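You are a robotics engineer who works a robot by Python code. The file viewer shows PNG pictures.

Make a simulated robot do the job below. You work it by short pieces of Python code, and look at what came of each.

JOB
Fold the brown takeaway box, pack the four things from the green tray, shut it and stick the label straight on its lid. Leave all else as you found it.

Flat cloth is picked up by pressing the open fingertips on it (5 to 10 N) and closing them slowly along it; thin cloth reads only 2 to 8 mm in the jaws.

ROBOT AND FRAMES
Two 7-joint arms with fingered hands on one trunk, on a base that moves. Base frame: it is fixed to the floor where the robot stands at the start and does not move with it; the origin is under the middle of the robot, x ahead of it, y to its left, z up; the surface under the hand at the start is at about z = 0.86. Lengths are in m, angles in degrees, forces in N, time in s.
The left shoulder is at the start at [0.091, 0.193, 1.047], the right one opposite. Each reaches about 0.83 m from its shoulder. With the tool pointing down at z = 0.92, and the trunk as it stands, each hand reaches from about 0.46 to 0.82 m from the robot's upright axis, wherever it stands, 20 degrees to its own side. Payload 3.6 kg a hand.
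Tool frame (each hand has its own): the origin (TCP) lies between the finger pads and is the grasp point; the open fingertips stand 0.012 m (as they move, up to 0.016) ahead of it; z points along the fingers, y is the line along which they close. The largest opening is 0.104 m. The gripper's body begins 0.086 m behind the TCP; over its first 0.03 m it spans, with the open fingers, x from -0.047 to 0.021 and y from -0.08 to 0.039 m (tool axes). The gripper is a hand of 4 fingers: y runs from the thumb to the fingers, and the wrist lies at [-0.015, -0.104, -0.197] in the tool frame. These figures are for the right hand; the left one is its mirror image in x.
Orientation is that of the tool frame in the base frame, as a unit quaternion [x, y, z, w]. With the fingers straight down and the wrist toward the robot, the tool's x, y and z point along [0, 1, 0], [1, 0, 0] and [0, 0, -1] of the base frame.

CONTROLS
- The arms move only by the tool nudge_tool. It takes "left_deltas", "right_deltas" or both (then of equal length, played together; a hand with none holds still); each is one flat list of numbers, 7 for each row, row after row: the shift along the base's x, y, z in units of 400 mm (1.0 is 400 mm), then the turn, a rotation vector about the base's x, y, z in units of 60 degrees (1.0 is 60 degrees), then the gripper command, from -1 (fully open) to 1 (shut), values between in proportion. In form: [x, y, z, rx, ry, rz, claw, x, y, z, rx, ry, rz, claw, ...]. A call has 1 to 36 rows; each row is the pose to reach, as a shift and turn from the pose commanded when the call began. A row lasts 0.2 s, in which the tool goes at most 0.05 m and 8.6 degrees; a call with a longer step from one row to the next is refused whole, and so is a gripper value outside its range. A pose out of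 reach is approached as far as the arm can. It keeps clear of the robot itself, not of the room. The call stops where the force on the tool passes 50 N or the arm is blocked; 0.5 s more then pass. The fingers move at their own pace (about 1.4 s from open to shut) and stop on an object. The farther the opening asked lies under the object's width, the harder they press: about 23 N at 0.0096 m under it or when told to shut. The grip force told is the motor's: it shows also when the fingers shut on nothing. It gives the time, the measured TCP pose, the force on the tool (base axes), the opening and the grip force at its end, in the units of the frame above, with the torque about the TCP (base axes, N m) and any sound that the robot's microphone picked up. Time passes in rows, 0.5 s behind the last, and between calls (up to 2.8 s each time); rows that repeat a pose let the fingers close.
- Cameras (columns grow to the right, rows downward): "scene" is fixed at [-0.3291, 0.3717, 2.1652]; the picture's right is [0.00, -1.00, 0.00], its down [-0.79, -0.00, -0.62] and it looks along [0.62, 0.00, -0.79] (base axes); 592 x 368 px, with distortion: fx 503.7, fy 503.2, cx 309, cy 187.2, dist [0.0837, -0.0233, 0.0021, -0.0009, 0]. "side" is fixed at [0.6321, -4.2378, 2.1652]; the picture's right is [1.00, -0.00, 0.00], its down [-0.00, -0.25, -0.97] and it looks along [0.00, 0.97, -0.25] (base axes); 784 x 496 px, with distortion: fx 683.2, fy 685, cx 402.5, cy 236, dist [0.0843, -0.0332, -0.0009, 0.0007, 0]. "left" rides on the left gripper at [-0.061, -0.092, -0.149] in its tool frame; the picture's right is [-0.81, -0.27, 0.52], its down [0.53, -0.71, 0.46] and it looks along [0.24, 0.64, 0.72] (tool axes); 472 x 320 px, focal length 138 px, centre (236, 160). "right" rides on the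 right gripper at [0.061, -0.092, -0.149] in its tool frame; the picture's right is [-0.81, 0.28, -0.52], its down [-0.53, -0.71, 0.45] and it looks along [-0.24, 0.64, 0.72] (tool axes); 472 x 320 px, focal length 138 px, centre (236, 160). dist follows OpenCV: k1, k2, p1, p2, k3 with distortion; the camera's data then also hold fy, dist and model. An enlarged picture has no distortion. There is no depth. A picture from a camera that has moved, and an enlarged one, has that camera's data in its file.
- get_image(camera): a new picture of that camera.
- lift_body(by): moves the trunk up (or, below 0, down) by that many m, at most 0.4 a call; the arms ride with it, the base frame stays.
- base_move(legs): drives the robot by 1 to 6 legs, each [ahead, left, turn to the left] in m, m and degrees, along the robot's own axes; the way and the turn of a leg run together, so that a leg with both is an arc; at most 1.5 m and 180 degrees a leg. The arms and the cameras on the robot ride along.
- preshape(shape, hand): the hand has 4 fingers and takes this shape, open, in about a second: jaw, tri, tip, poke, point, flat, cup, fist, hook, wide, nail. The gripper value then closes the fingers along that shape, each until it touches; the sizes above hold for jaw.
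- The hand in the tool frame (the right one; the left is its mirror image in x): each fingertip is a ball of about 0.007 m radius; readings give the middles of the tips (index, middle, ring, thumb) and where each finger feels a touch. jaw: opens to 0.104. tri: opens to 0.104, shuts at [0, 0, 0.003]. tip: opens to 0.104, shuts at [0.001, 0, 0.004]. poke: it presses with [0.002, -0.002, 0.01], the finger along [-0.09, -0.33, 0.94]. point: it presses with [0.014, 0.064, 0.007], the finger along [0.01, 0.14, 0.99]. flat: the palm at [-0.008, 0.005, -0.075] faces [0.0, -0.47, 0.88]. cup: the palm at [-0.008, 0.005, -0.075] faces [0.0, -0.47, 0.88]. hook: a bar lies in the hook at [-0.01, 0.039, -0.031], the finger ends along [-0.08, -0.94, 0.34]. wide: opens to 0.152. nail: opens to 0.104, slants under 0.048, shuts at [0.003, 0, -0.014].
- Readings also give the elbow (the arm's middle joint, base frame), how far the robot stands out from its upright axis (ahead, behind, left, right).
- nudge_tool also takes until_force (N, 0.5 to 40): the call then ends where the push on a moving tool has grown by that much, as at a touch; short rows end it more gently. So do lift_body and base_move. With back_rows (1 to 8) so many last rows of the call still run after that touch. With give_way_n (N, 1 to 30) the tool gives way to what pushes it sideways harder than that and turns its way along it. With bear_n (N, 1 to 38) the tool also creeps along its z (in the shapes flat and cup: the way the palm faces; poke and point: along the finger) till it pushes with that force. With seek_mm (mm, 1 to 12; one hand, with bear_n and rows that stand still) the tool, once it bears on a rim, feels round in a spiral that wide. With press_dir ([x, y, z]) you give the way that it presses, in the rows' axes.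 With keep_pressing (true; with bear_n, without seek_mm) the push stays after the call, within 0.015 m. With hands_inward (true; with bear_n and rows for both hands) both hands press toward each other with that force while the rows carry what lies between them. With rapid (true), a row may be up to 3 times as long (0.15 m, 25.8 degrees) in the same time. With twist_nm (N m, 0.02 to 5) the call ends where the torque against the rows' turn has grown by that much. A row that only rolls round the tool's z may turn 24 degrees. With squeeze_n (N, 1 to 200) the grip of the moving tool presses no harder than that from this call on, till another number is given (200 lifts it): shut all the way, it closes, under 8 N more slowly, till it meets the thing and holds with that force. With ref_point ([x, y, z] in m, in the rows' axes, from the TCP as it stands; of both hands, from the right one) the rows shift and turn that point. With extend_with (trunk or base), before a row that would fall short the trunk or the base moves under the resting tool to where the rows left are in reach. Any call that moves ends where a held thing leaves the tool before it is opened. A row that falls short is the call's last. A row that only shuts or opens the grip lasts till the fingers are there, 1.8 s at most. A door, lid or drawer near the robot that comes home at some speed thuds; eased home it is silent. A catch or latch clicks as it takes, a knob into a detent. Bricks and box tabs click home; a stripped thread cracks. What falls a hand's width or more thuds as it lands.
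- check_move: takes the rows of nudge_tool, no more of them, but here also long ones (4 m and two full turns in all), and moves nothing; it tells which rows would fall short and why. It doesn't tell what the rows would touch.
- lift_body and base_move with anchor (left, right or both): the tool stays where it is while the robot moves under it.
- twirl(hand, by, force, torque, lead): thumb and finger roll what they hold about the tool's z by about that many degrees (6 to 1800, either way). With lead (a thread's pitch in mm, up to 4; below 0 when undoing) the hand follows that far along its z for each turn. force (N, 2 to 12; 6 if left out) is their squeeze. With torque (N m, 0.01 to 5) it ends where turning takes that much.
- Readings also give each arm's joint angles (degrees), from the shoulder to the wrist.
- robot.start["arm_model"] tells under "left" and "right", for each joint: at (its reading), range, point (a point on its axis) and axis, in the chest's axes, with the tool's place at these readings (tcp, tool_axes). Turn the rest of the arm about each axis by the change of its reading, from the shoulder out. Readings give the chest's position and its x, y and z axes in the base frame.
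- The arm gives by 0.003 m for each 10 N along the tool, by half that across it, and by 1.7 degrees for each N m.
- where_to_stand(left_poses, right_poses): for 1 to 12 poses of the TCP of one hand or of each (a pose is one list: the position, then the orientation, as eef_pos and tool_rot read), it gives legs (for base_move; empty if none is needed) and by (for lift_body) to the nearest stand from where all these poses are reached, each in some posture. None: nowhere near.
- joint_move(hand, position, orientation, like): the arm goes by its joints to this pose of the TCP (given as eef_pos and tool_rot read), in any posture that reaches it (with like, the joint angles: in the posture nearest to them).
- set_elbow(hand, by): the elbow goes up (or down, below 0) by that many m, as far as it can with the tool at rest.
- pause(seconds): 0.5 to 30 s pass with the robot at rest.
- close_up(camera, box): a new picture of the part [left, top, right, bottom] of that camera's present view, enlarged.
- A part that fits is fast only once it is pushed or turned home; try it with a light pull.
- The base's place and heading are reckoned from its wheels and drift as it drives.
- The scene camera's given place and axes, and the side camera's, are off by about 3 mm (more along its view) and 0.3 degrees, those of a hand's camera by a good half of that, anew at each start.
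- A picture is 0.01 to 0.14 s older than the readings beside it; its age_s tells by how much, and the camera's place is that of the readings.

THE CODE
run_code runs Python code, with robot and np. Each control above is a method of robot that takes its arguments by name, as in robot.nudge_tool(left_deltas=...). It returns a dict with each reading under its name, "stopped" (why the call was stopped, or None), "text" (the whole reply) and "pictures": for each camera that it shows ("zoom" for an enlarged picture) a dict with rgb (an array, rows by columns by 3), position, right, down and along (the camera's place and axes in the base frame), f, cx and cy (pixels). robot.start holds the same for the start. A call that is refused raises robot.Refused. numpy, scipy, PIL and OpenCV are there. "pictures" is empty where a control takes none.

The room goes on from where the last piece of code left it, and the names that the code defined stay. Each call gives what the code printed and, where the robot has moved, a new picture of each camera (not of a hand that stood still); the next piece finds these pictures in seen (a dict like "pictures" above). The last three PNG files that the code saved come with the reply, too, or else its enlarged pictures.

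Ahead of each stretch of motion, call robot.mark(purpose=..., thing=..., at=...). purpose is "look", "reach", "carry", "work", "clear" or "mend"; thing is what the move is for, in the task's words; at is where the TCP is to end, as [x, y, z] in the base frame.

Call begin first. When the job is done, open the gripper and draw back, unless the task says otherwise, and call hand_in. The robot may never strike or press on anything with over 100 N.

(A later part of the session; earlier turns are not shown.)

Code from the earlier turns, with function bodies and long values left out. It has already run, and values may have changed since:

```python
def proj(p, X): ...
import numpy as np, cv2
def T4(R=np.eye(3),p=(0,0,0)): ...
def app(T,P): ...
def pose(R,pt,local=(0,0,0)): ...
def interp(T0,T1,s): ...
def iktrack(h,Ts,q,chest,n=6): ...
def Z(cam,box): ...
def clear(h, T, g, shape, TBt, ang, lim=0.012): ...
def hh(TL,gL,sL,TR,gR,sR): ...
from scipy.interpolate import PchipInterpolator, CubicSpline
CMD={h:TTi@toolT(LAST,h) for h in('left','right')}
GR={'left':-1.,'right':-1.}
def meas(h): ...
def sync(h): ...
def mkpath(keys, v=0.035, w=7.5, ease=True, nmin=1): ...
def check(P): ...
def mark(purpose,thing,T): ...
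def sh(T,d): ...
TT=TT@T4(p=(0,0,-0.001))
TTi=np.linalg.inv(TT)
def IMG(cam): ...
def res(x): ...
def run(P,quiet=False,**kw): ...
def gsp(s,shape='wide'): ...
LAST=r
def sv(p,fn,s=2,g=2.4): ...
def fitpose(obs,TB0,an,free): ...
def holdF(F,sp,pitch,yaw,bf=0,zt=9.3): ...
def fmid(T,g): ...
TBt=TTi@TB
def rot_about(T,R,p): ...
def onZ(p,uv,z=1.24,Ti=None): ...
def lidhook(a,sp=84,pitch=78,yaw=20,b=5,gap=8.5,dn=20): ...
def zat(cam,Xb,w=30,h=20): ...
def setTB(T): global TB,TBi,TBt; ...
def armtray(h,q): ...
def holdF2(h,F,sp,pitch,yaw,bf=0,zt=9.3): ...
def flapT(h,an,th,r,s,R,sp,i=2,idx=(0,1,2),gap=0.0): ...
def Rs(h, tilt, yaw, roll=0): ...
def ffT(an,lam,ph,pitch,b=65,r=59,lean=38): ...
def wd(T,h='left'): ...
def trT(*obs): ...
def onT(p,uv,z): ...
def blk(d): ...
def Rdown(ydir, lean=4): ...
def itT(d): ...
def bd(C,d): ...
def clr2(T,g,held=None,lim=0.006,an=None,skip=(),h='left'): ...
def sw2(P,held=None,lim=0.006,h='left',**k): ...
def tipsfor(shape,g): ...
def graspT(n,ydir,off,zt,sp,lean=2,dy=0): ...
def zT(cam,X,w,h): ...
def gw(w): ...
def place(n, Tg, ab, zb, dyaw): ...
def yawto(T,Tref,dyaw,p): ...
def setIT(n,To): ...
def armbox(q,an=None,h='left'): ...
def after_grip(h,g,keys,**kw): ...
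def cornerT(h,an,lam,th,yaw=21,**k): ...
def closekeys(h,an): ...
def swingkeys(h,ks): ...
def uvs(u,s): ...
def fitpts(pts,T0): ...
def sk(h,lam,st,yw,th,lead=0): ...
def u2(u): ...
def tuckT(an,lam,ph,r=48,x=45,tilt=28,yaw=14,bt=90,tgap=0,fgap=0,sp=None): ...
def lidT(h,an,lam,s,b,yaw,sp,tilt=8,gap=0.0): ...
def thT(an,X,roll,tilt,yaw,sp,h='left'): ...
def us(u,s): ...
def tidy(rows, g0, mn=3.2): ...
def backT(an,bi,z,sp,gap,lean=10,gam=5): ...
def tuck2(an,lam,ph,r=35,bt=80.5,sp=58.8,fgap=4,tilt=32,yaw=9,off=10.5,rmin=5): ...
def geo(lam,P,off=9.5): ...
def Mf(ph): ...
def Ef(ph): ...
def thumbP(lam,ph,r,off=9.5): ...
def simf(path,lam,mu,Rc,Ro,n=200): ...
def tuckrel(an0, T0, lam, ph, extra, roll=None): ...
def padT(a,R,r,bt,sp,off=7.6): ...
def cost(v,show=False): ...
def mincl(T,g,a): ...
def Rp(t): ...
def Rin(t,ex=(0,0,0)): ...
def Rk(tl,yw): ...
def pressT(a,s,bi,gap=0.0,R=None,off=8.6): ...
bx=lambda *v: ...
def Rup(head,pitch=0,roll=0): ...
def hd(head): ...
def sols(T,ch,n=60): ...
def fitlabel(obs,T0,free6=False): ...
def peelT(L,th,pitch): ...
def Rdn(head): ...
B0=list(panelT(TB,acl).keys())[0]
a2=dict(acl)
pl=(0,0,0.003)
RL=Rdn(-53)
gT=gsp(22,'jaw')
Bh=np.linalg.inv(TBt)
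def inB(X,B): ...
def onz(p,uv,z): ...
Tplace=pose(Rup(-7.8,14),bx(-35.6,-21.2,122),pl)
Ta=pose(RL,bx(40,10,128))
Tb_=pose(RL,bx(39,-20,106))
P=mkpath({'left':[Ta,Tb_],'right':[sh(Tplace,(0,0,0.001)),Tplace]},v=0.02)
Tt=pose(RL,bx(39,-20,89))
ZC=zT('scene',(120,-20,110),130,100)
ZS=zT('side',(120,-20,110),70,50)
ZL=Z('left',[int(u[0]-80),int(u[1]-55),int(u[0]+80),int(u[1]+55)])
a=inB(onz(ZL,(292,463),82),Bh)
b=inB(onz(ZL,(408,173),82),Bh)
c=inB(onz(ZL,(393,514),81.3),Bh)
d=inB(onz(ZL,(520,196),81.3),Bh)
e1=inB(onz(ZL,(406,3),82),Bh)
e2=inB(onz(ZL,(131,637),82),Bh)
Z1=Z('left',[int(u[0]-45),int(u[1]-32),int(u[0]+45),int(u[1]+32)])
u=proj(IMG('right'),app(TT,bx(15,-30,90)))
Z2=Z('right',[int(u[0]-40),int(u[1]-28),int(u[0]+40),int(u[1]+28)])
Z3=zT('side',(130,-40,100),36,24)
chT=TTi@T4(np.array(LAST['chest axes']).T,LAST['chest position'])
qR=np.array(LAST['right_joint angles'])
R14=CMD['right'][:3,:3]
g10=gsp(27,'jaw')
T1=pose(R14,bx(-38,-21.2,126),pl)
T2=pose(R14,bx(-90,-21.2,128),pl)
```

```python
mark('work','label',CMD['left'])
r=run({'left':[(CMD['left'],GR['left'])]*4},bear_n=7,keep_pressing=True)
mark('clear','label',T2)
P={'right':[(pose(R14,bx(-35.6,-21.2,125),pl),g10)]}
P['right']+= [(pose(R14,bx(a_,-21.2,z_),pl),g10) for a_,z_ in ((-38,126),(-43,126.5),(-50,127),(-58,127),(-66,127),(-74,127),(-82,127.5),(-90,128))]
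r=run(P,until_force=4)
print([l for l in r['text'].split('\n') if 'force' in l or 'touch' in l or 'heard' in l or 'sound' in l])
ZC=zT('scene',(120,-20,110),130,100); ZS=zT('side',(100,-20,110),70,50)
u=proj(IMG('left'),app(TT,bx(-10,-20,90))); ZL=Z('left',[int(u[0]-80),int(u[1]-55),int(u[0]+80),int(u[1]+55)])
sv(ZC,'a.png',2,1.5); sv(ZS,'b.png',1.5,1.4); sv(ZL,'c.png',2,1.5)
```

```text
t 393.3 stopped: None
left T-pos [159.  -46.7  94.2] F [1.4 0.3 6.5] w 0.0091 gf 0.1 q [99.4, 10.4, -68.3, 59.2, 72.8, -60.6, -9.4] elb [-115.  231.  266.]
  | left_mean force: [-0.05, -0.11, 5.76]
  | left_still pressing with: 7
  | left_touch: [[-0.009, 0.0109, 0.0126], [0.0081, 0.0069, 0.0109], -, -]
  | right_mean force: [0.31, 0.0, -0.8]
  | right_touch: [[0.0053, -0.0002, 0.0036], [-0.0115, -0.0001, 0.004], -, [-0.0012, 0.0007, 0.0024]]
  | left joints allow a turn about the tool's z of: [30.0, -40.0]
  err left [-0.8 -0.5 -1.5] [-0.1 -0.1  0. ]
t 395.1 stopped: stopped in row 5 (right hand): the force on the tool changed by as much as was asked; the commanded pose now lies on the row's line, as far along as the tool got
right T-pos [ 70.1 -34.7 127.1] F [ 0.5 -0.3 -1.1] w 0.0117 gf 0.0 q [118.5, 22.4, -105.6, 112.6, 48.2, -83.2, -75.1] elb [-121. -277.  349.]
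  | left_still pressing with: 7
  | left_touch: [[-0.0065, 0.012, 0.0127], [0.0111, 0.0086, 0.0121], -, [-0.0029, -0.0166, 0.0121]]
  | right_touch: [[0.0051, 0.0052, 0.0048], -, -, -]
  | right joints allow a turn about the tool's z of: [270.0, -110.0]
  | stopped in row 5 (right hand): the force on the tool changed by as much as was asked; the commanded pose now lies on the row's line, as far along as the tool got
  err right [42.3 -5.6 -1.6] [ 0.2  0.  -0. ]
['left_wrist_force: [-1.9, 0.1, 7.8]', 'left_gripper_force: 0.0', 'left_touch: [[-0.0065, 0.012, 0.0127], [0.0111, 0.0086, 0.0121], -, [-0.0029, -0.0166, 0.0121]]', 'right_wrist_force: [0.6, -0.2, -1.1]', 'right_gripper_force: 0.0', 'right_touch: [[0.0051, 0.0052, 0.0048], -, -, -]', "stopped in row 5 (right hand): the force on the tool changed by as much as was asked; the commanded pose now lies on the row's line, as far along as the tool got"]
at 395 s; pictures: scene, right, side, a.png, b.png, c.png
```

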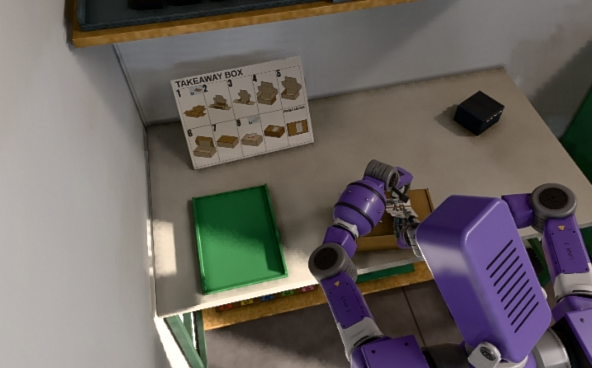

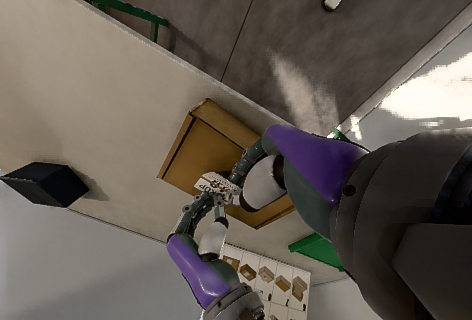

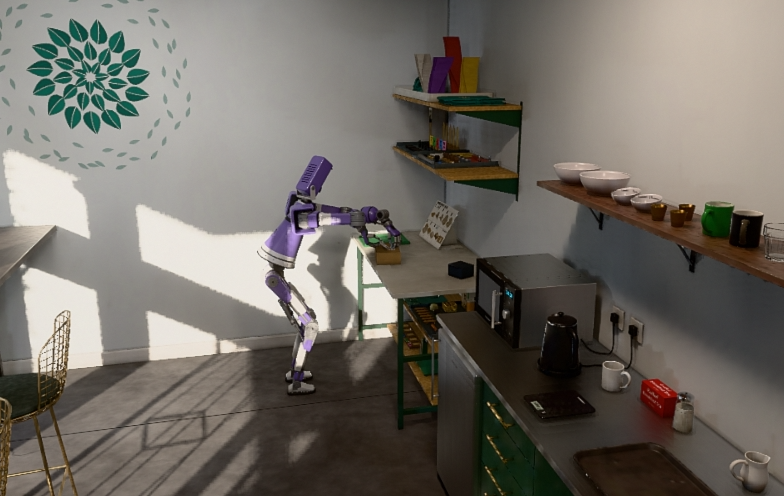

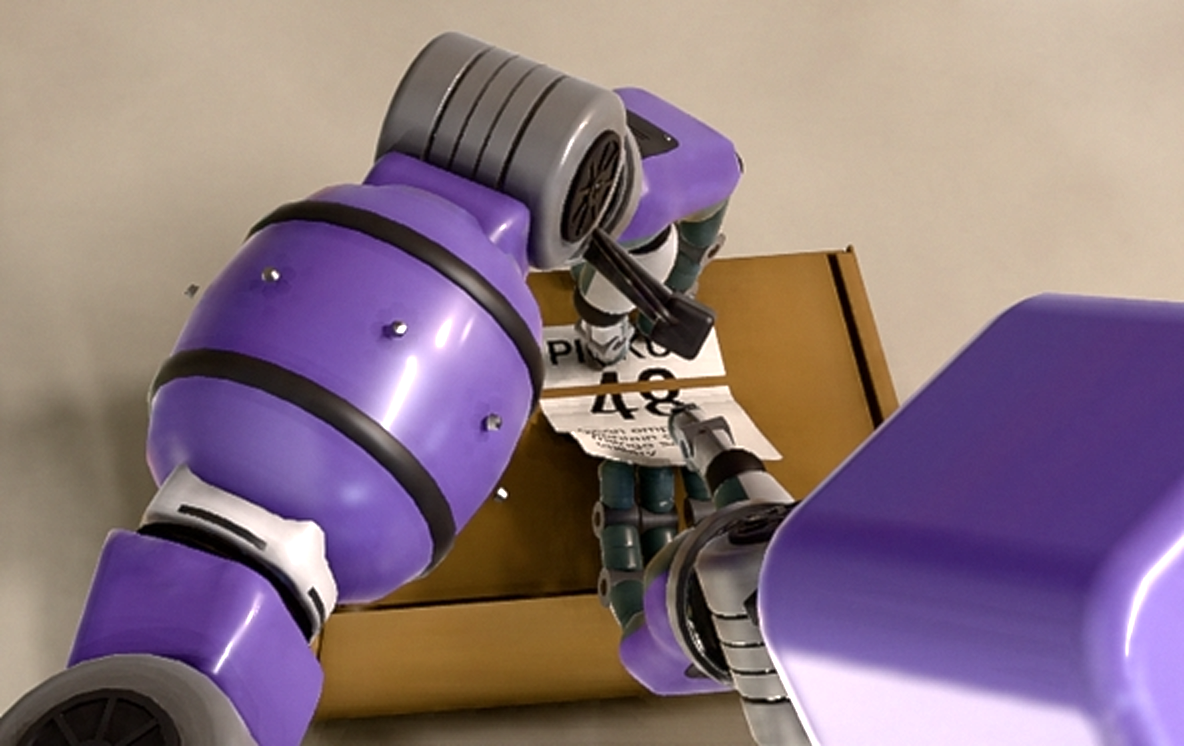

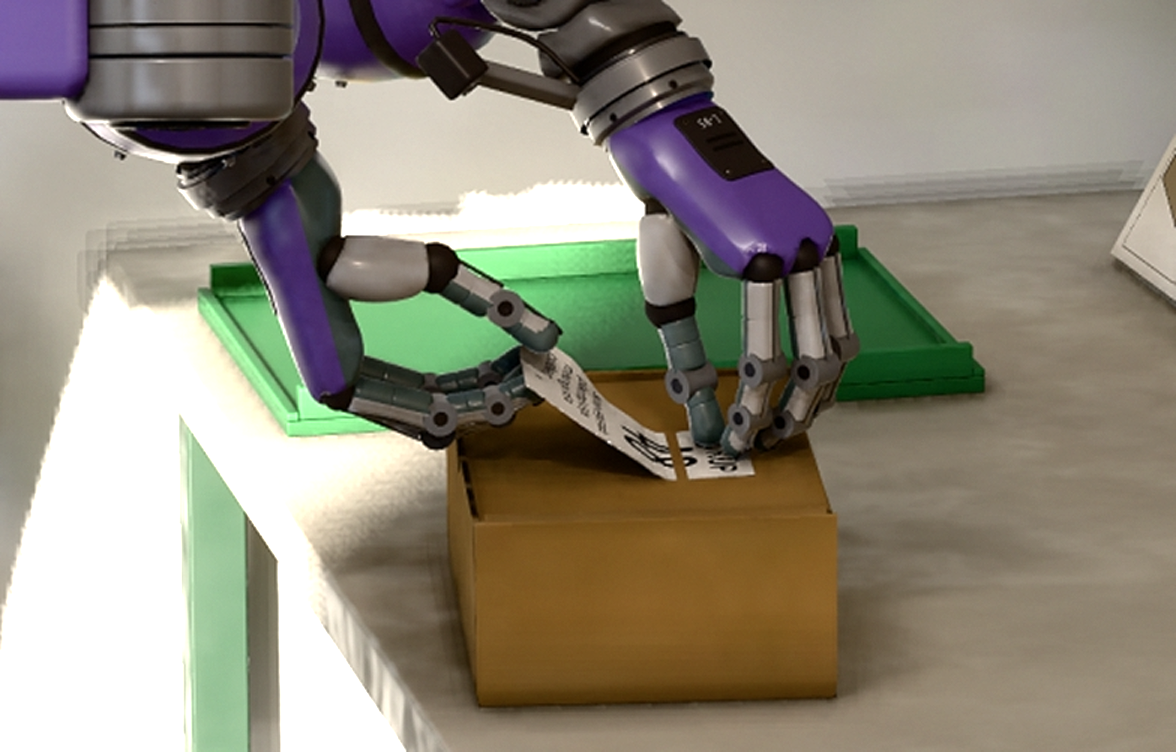

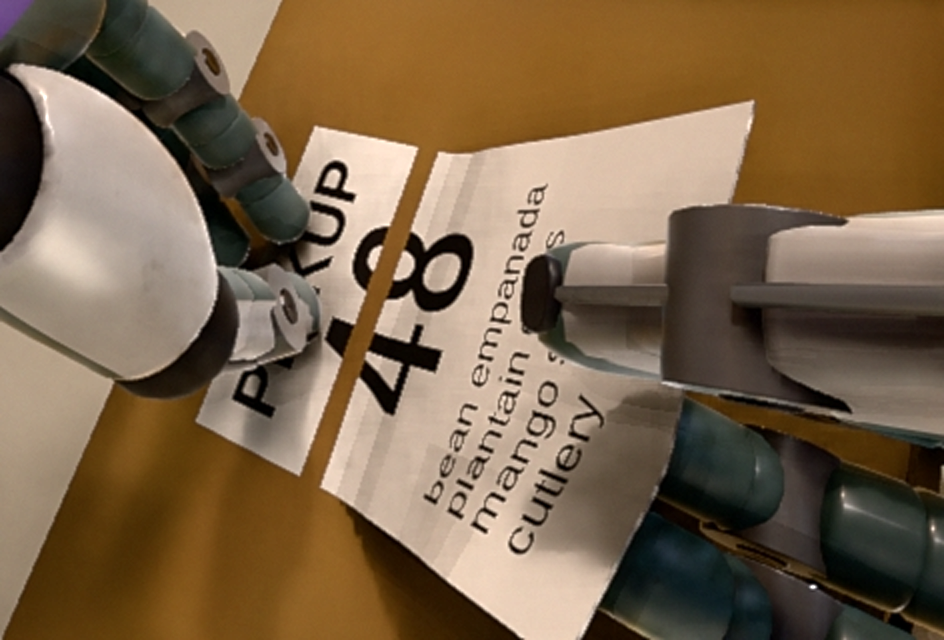

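```python
ZC0=ZC
obsC=[(ZC,B0,(78.4,-121.3,83),(851,245)),(ZC,B0,(-78.4,121.3,0),(304,720))]
sv(ZC,'a.png',2,1.5)
Z3=zT('side',(100,-40,105),36,24); sv(Z3,'c.png',1.5,1.3)
u=proj(IMG('right'),app(TT,bx(-25,-25,105))); Z2=Z('right',[int(u[0]-40),int(u[1]-28),int(u[0]+40),int(u[1]+28)]); sv(Z2,'b.png',2,1.3)
a=inB(onz(ZL,(195,421),82),Bh); b=inB(onz(ZL,(314,126),82),Bh); print('TL',a,'TR',b,-np.degrees(np.arctan2(a[0]-b[0],a[1]-b[1])))
e1=inB(onz(ZL,(282,2),82),Bh); e2=inB(onz(ZL,(5,637),82),Bh); print('lid back edge',e1,e2,-np.degrees(np.arctan2(e2[0]-e1[0],e2[1]-e1[1])))
tips=np.array(LAST['right_fingertips']); print((app(Bh@meas('right'),tips)*1e3).round(1), (app(Bh@meas('right'),np.array([0.0051,0.0052,0.0048]))*1e3).round(1))
print(LAST['text'])
```

```text
TL [49.4 20.3 82. ] TR [ 49.2 -57.1  82. ] -0.1480507803443312
lid back edge [ 76.9 -93.7  82. ] [77.1 81.5 82. ] -0.06540611258552172
[[-50.4 -25.3 115.9]
 [-50.4  -9.4 115.4]
 [-51.1   6.9 119.3]
 [-45.1 -19.7 138. ]] [-46.9 -26.  120.9]
time_s: 395.1
left_eef_pos: [0.5719, 0.124, 0.9556]
left_tool_rot: [0.903, 0.43, 0.003, 0.003]
left_wrist_force: [-1.9, 0.1, 7.8]
left_still pressing with: 7
left_ft_torque: [-0.03, -0.01, 0.0]
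left_grip_width: 0.0073
left_gripper_force: 0.0
left_shape: jaw
left_fingertips: [[-0.0057, 0.0087, 0.004], [0.0113, 0.0111, 0.0038], [0.0276, 0.0113, 0.0003], [0.0, -0.0128, 0.0033]]
left_touch: [[-0.0065, 0.012, 0.0127], [0.0111, 0.0086, 0.0121], -, [-0.0029, -0.0166, 0.0121]]
left_joint angles: [99.3, 10.6, -68.4, 59.8, 72.3, -60.5, -8.9]
left_elbow: [0.2429, 0.3321, 1.1233]
right_eef_pos: [0.4832, 0.1143, 0.9881]
right_tool_rot: [0.585, -0.528, 0.411, -0.458]
right_wrist_force: [0.6, -0.2, -1.1]
right_ft_torque: [-0.02, -0.01, -0.01]
right_grip_width: 0.0117
right_gripper_force: 0.0
right_shape: jaw
right_fingertips: [[0.0045, 0.0109, 0.0026], [-0.0114, 0.0114, 0.0028], [-0.0278, 0.0078, 0.0012], [-0.0012, -0.0118, 0.0024]]
right_touch: [[0.0051, 0.0052, 0.0048], -, -, -]
right_joint angles: [118.5, 22.4, -105.6, 112.6, 48.2, -83.2, -75.1]
right_elbow: [0.3554, -0.1666, 1.2096]
right joints allow a turn about the tool's z of: [270.0, -110.0]
trunk travel left (down, up): [-0.432, 0.104]
robot x, y, heading: [-0.0659, 0.0295, 13.3]
stands out: [0.699, 0.26, 0.301, 0.349]
chest position: [-0.0215, 0.0382, 1.2101]
chest axes: [[0.8803, 0.2079, -0.4263], [-0.2298, 0.9732, -0.0001], [0.4149, 0.098, 0.9046]]
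stopped in row 5 (right hand): the force on the tool changed by as much as was asked; the commanded pose now lies on the row's line, as far along as the tool got
at 395 s; pictures: a.png, c.png, b.png
```

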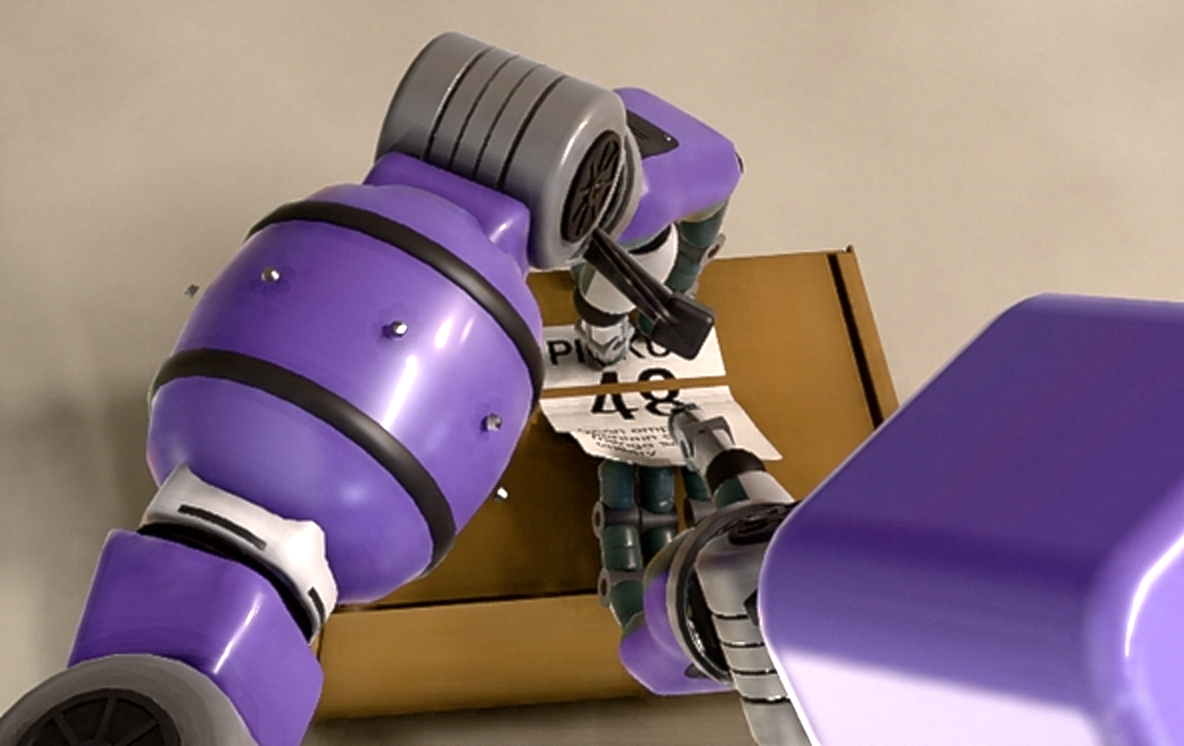

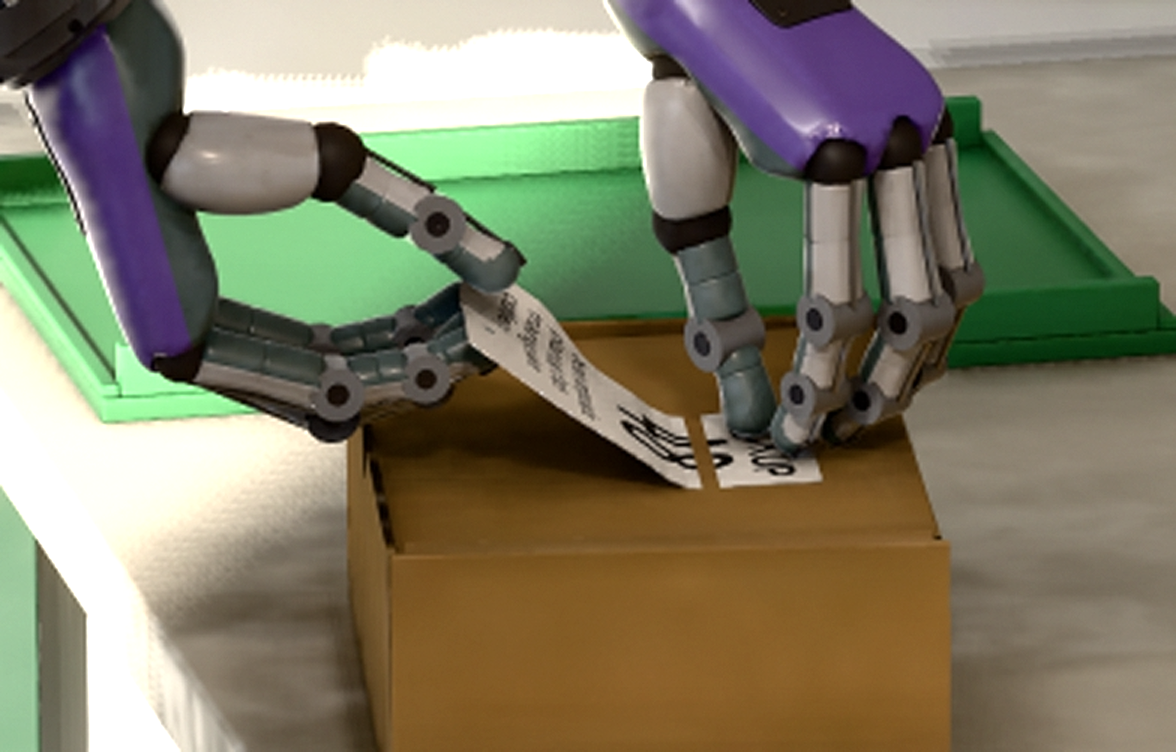

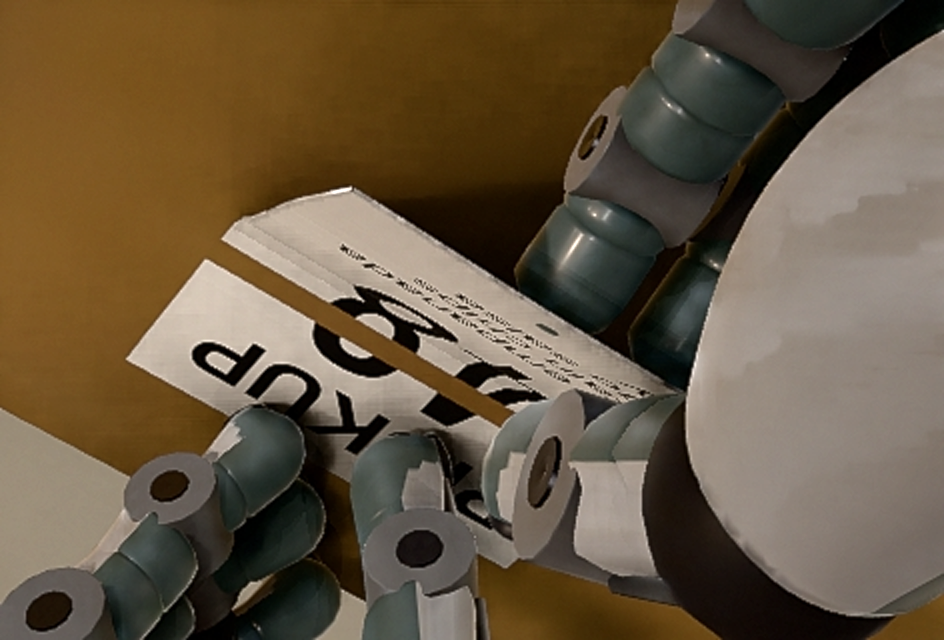

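```python
def inb(h): return inB(meas(h)[:3,3]*1e3,Bh)
z0=inb('left')[2]
Tp=pose(RL,bx(33,-20,z0))
mark('work','label',Tp)
P={'left':[(pose(RL,bx(a_,-20,z0)),GR['left']) for a_ in (37.5,35,33,33,33)]}
r=run(P,bear_n=17,keep_pressing=True)
T2=pose(R14,bx(-78,-21.2,122),pl)
mark('clear','label',T2)
P={'right':[(pose(R14,bx(a_,-21.2,z_),pl),g10) for a_,z_ in ((-50,126),(-53,125.5),(-56,125),(-60,124),(-65,123),(-71,122),(-78,122))]}
r=run(P,until_force=12)
print([l for l in r['text'].split('\n') if 'force' in l or 'touch' in l or 'heard' in l or 'sound' in l])
def look3(c=(-10,-20,90)):
    global ZC,ZS,ZL
    ZC=zT('scene',(120,-20,110),130,100); ZS=zT('side',(100,-20,110),70,50)
    u=proj(IMG('left'),app(TT,bx(*c))); ZL=Z('left',[int(u[0]-80),int(u[1]-55),int(u[0]+80),int(u[1]+55)])
    sv(ZC,'a.png',2,1.5); sv(ZS,'b.png',1.5,1.4); sv(ZL,'c.png',2,1.5)
look3()
```

```text
t 396.6 stopped: None
left T-pos [154.3 -45.3  95.1] F [ 7.  -0.1 18.7] w 0.0046 gf 0.0 q [98.7, 11.8, -68.3, 62.4, 71.5, -59.9, -7.5] elb [-119.  238.  260.]
  | left_mean force: [5.43, 1.57, 17.41]
  | left_still pressing with: 17
  | left_touch: [[-0.009, 0.0117, 0.0118], [0.0072, 0.0095, 0.0119], -, [-0.0035, -0.0135, 0.0118]]
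  | right_mean force: [0.1, 0.58, -0.04]
  | right_touch: [[0.0049, 0.0057, 0.0062], -, -, -]
  | left joints allow a turn about the tool's z of: [30.0, -40.0]
  err left [1.6 0.1 0.5] [-0.8 -0.9  0.1]
t 399.4 stopped: None
right T-pos [ 41.8 -32.3 124.6] F [ 1.1 -0.7 -0.1] w 0.0128 gf 0.1 q [117.9, 22.2, -105.8, 118.1, 47.2, -87.0, -70.7] elb [-123. -276.  346.]
  | left_still pressing with: 17
  | left_touch: [[-0.0084, 0.0072, 0.0109], [0.0081, 0.0059, 0.0093], -, [-0.0029, -0.0094, 0.0111]]
  | right joints allow a turn about the tool's z of: [290.0, -110.0]
  err right [ 2.  -1.5  1.9] [0.2 0.  0.2]
['left_wrist_force: [-1.1, 2.3, 16.3]', 'left_gripper_force: 1.8', 'left_touch: [[-0.0084, 0.0072, 0.0109], [0.0081, 0.0059, 0.0093], -, [-0.0029, -0.0094, 0.0111]]', 'right_wrist_force: [1.2, -0.4, -0.1]', 'right_gripper_force: 0.1']
at 399 s; pictures: scene, right, left, side, a.png, b.png, c.png
```

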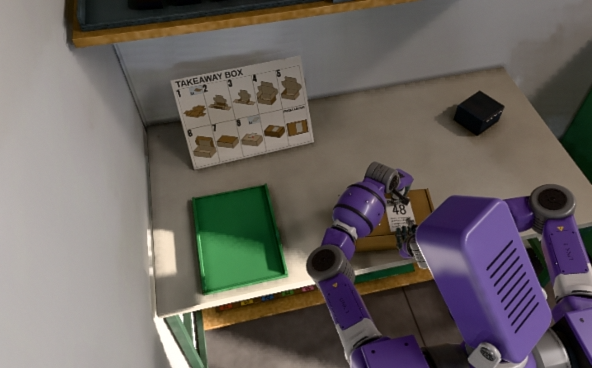

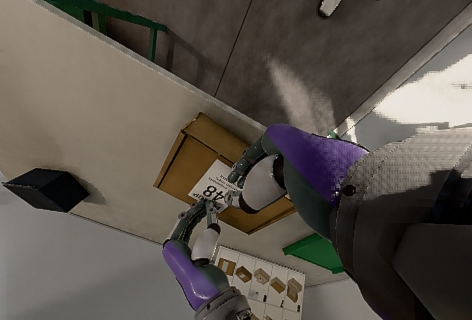

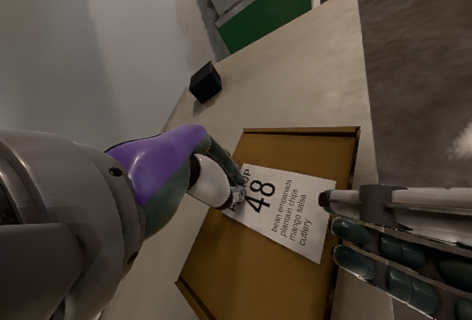

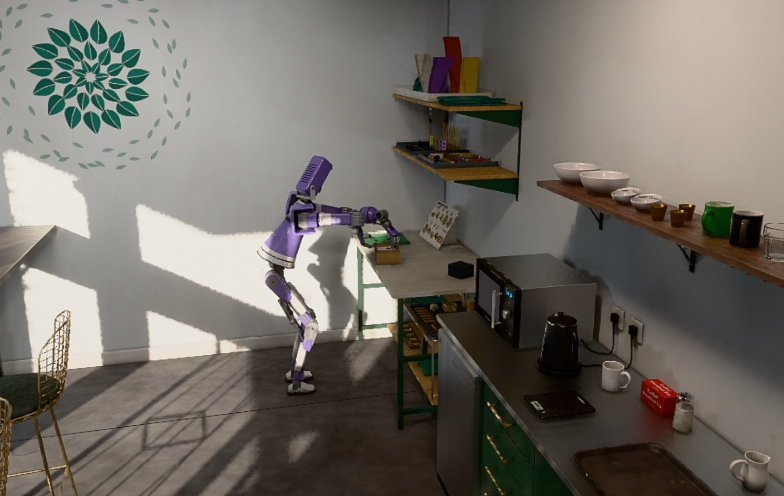

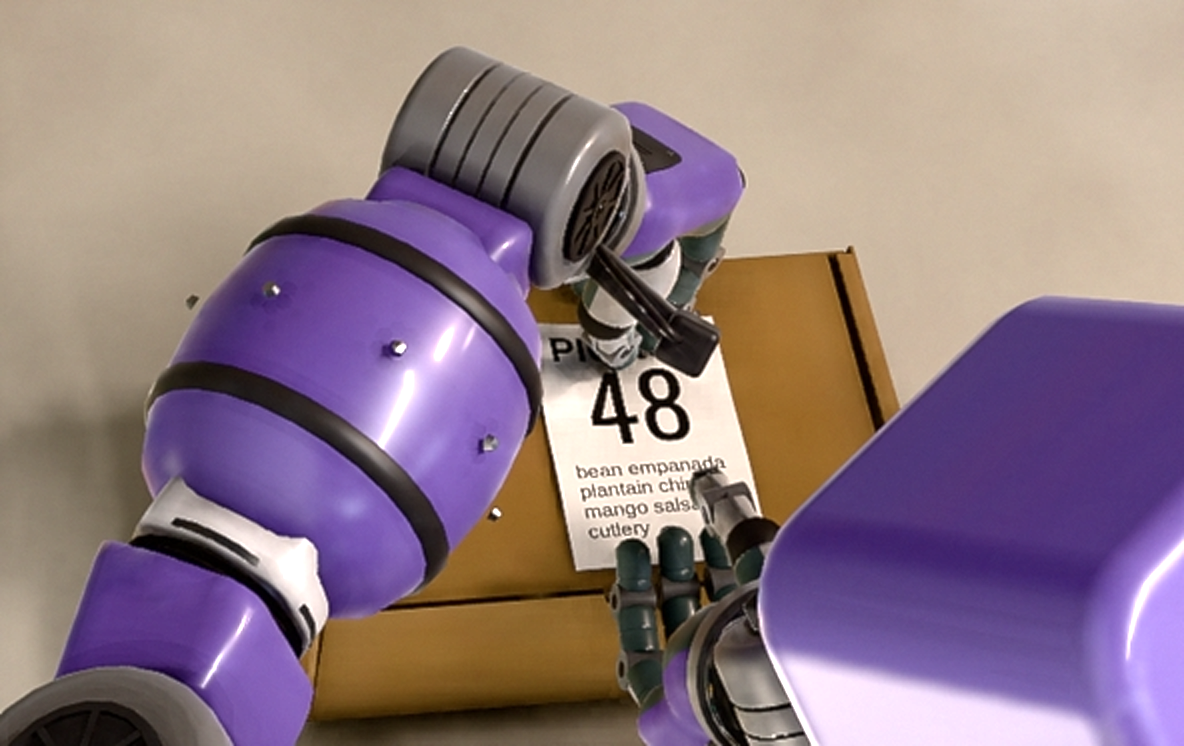

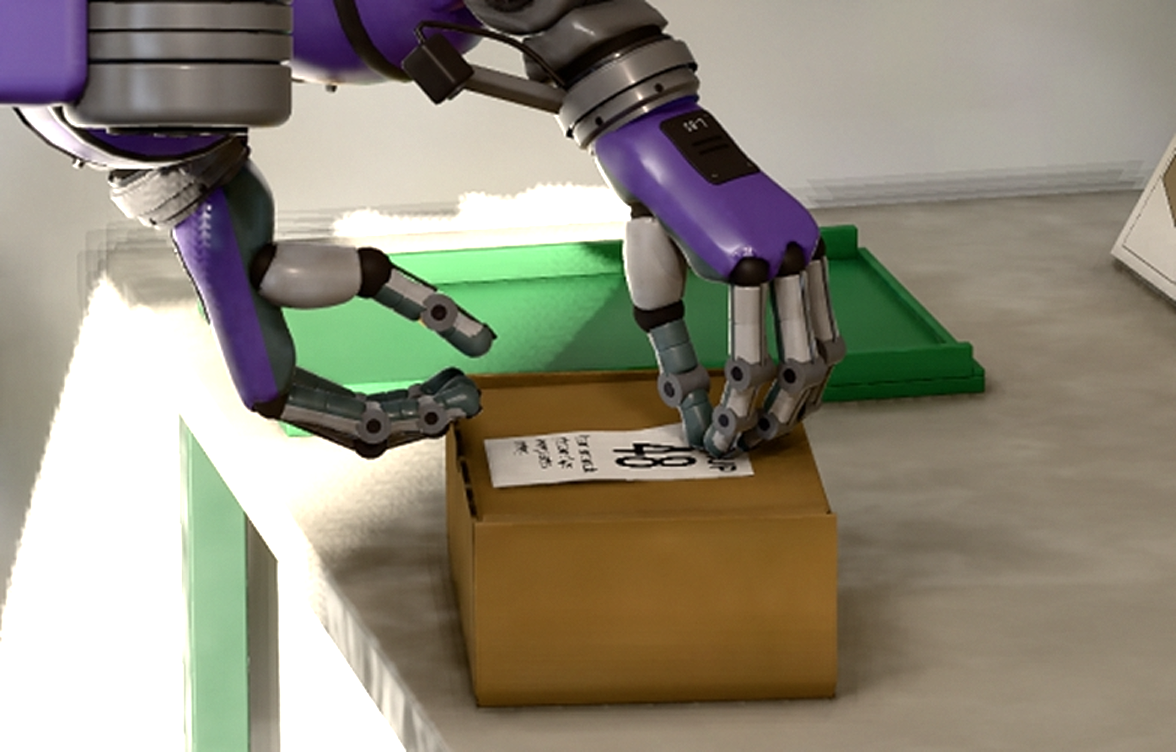

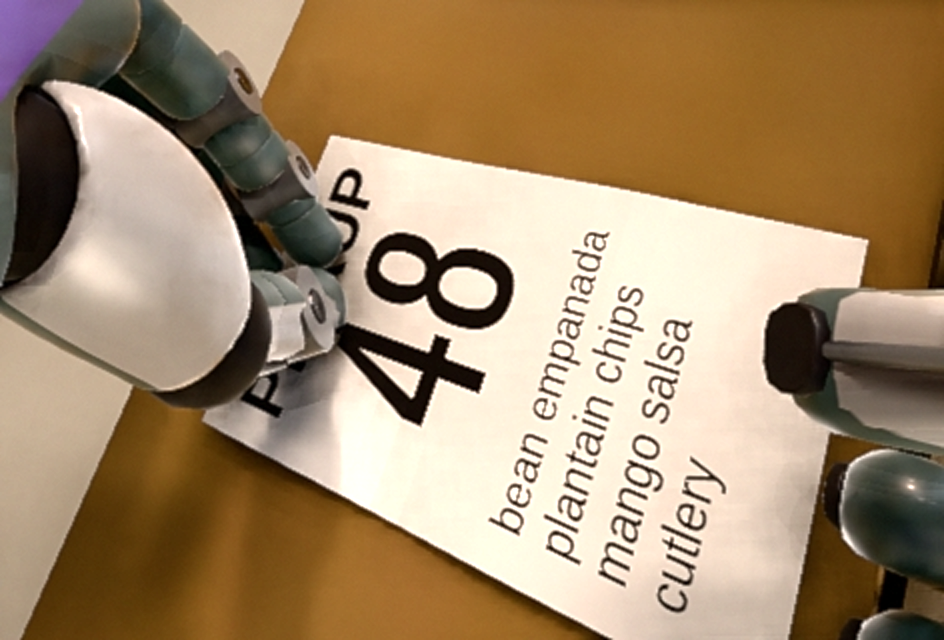

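```python
ZL2=Z('left',[165,115,375,320]); sv(ZL2,'a.png',2,1.6)
ZR=Z('right',[140,100,310,240]); sv(ZR,'b.png',2,1.5)
Z3=zT('side',(115,-40,90),34,22); sv(Z3,'c.png',1.5,1.3)
for uv in ((202,420),(331,135),(868,241)): print(inB(onz(ZL,uv,81.5),Bh))
e1=inB(onz(ZL,(304,2),82),Bh); e2=inB(onz(ZL,(23,637),82),Bh); print('lid back edge',e1,e2,-np.degrees(np.arctan2(e2[0]-e1[0],e2[1]-e1[1])))
print(LAST['left_fingertips'],inb('left'))
```

```text
[51.2 20.3 81.5]
[ 47.8 -56.8  81.5]
[-68.1 -54.9  81.5]
lid back edge [ 75.7 -96.6  82. ] [75.8 81.5 82. ] -0.032170563443016345
[[-0.0051, 0.007, 0.0028], [0.0107, 0.0091, 0.0028], [0.0276, 0.0113, 0.0003], [-0.0003, -0.0071, 0.0019]] [ 32.5 -19.4  92.4]
at 399 s; pictures: a.png, b.png, c.png
```

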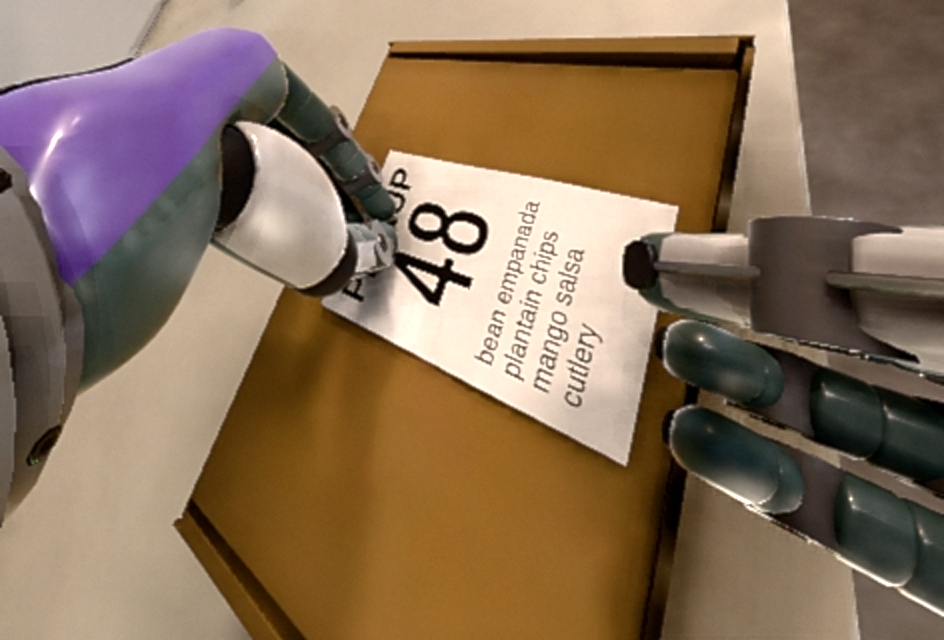

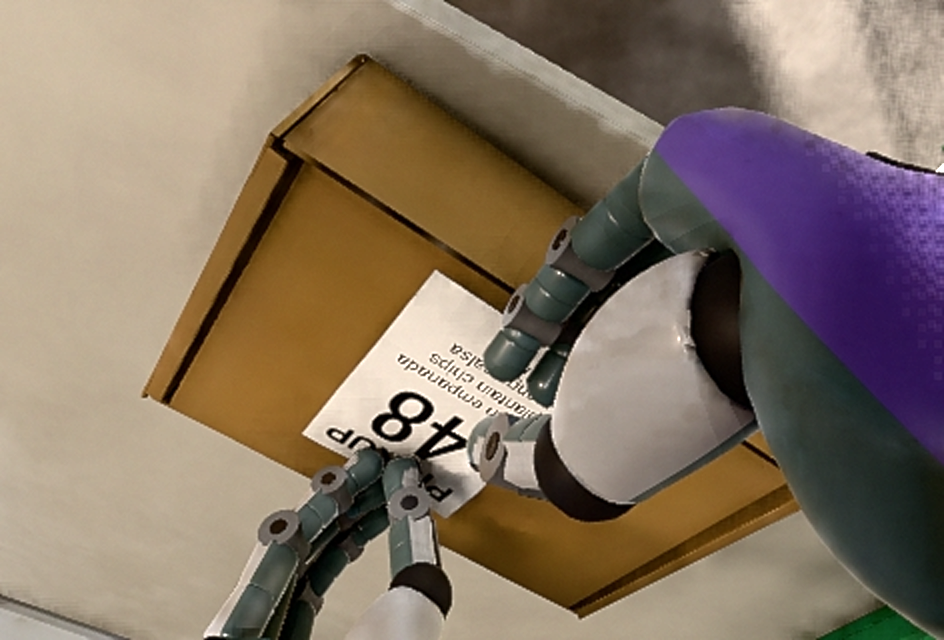

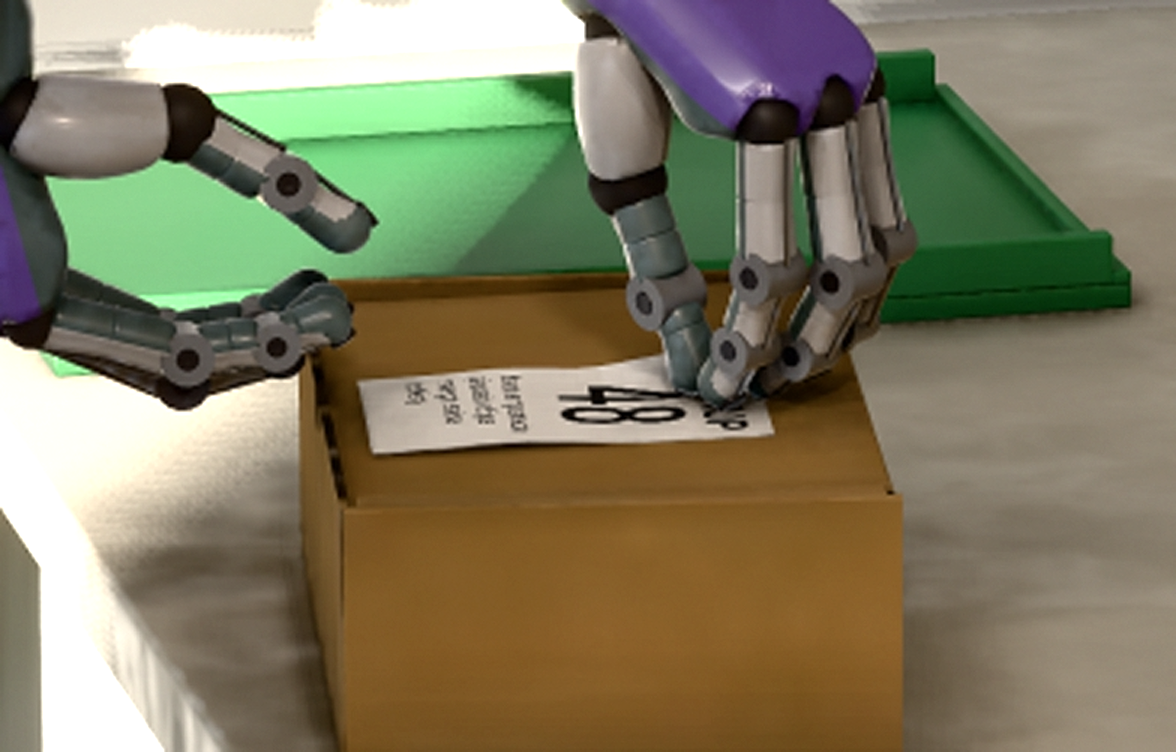

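```python
sync('right')
Ta=pose(Rup(-7,14,-3),bx(-90,-50,140),pl); Tr=pose(Rup(-3,14,-20),bx(-72,-210,190),pl)
P=mkpath({'right':[(Ta,0.55),(Tr,-1)]},v=0.035)
for T,g in P['right']: print(clear('right',T,g,'jaw',TBt,a2,0.012),hh(CMD['left'],gT,'jaw',T,g,'jaw'),end=' | ')
check(P)
mark('clear','label',Tr)
r=run(P)
sync('left'); z0=inb('left')[2]
def lane(pts,step=11):
    o=[]; p0=np.array(inb('left')[:2]); zz=inb('left')[2]; a0=p0[0]
    pts=np.vstack([p0,np.array(pts,float)]); s=np.r_[0,np.cumsum(np.linalg.norm(np.diff(pts,axis=0),axis=1))]
    n=int(np.ceil(s[-1]/step))+1; sp=np.minimum(1,np.minimum(np.arange(1,n+1),np.arange(n,0,-1))/2.); t=np.cumsum(sp)/sp.sum()*s[-1]
    for a_,b_ in PchipInterpolator(s,pts)(t): o.append((pose(RL,bx(a_,b_,zz+(a_-a0)*0.022)),GR['left']))
    return {'left':o}
P=lane([(10,-16),(-51,-15)])
print([hh(T,g,'jaw',CMD['right'],-1,'jaw') for T,g in P['left'][::3]])
mark('work','label',P['left'][-1][0])
r=run(P,bear_n=8,keep_pressing=True)
print(inb('left'))
look3((-10,-20,82))
```

```text
71(cam,thb) |  73(cam,thm) |  80(cam,thm) |  94(cam,thm) |  113(cam,thm) |  135(cam,thm) |  158(cam,thm) |  169(prox,tht) | 8 rows: ['every row is in reach']
t 401.5 stopped: None
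right T-pos [  18.3 -217.6  190.3] F [0.7 0.3 0.1] w 0.0924 gf 0.0 q [134.7, 56.0, -114.8, 136.9, 49.5, -85.9, -104.1] elb [-234. -428.  393.]
  | left_still pressing with: 17
  | left_touch: [[-0.0089, 0.0078, 0.0124], [0.0078, 0.0067, 0.0102], -, [-0.003, -0.0113, 0.0118]]
  | right joints allow a turn about the tool's z of: [90.0, -70.0]
  err right [-1.1  1.2 -0.4] [-0.3 -0.1 -0.1]
['167(prox,tht)', '155(prox,tht)', '146(prox,tht)']
t 403.9 stopped: None
left T-pos [ 70.7 -28.2  92.4] F [ 2.4 -0.5  7.6] w 0.0061 gf 0.7 q [94.0, 23.9, -69.4, 91.1, 64.3, -64.8, 10.1] elb [-137.  304.  242.]
  | left_still pressing with: 8
  | left_touch: [[-0.0092, 0.0113, 0.0121], [0.0094, 0.0075, 0.0114], -, [-0.0033, -0.0132, 0.0126]]
  | left joints allow a turn about the tool's z of: [80.0, -150.0]
  err left [0.4 0.5 1.5] [-0.1 -0.   0.1]
[-50.6 -14.4  92.4]
at 406 s; pictures: scene, right, left, side, a.png, b.png, c.png
```

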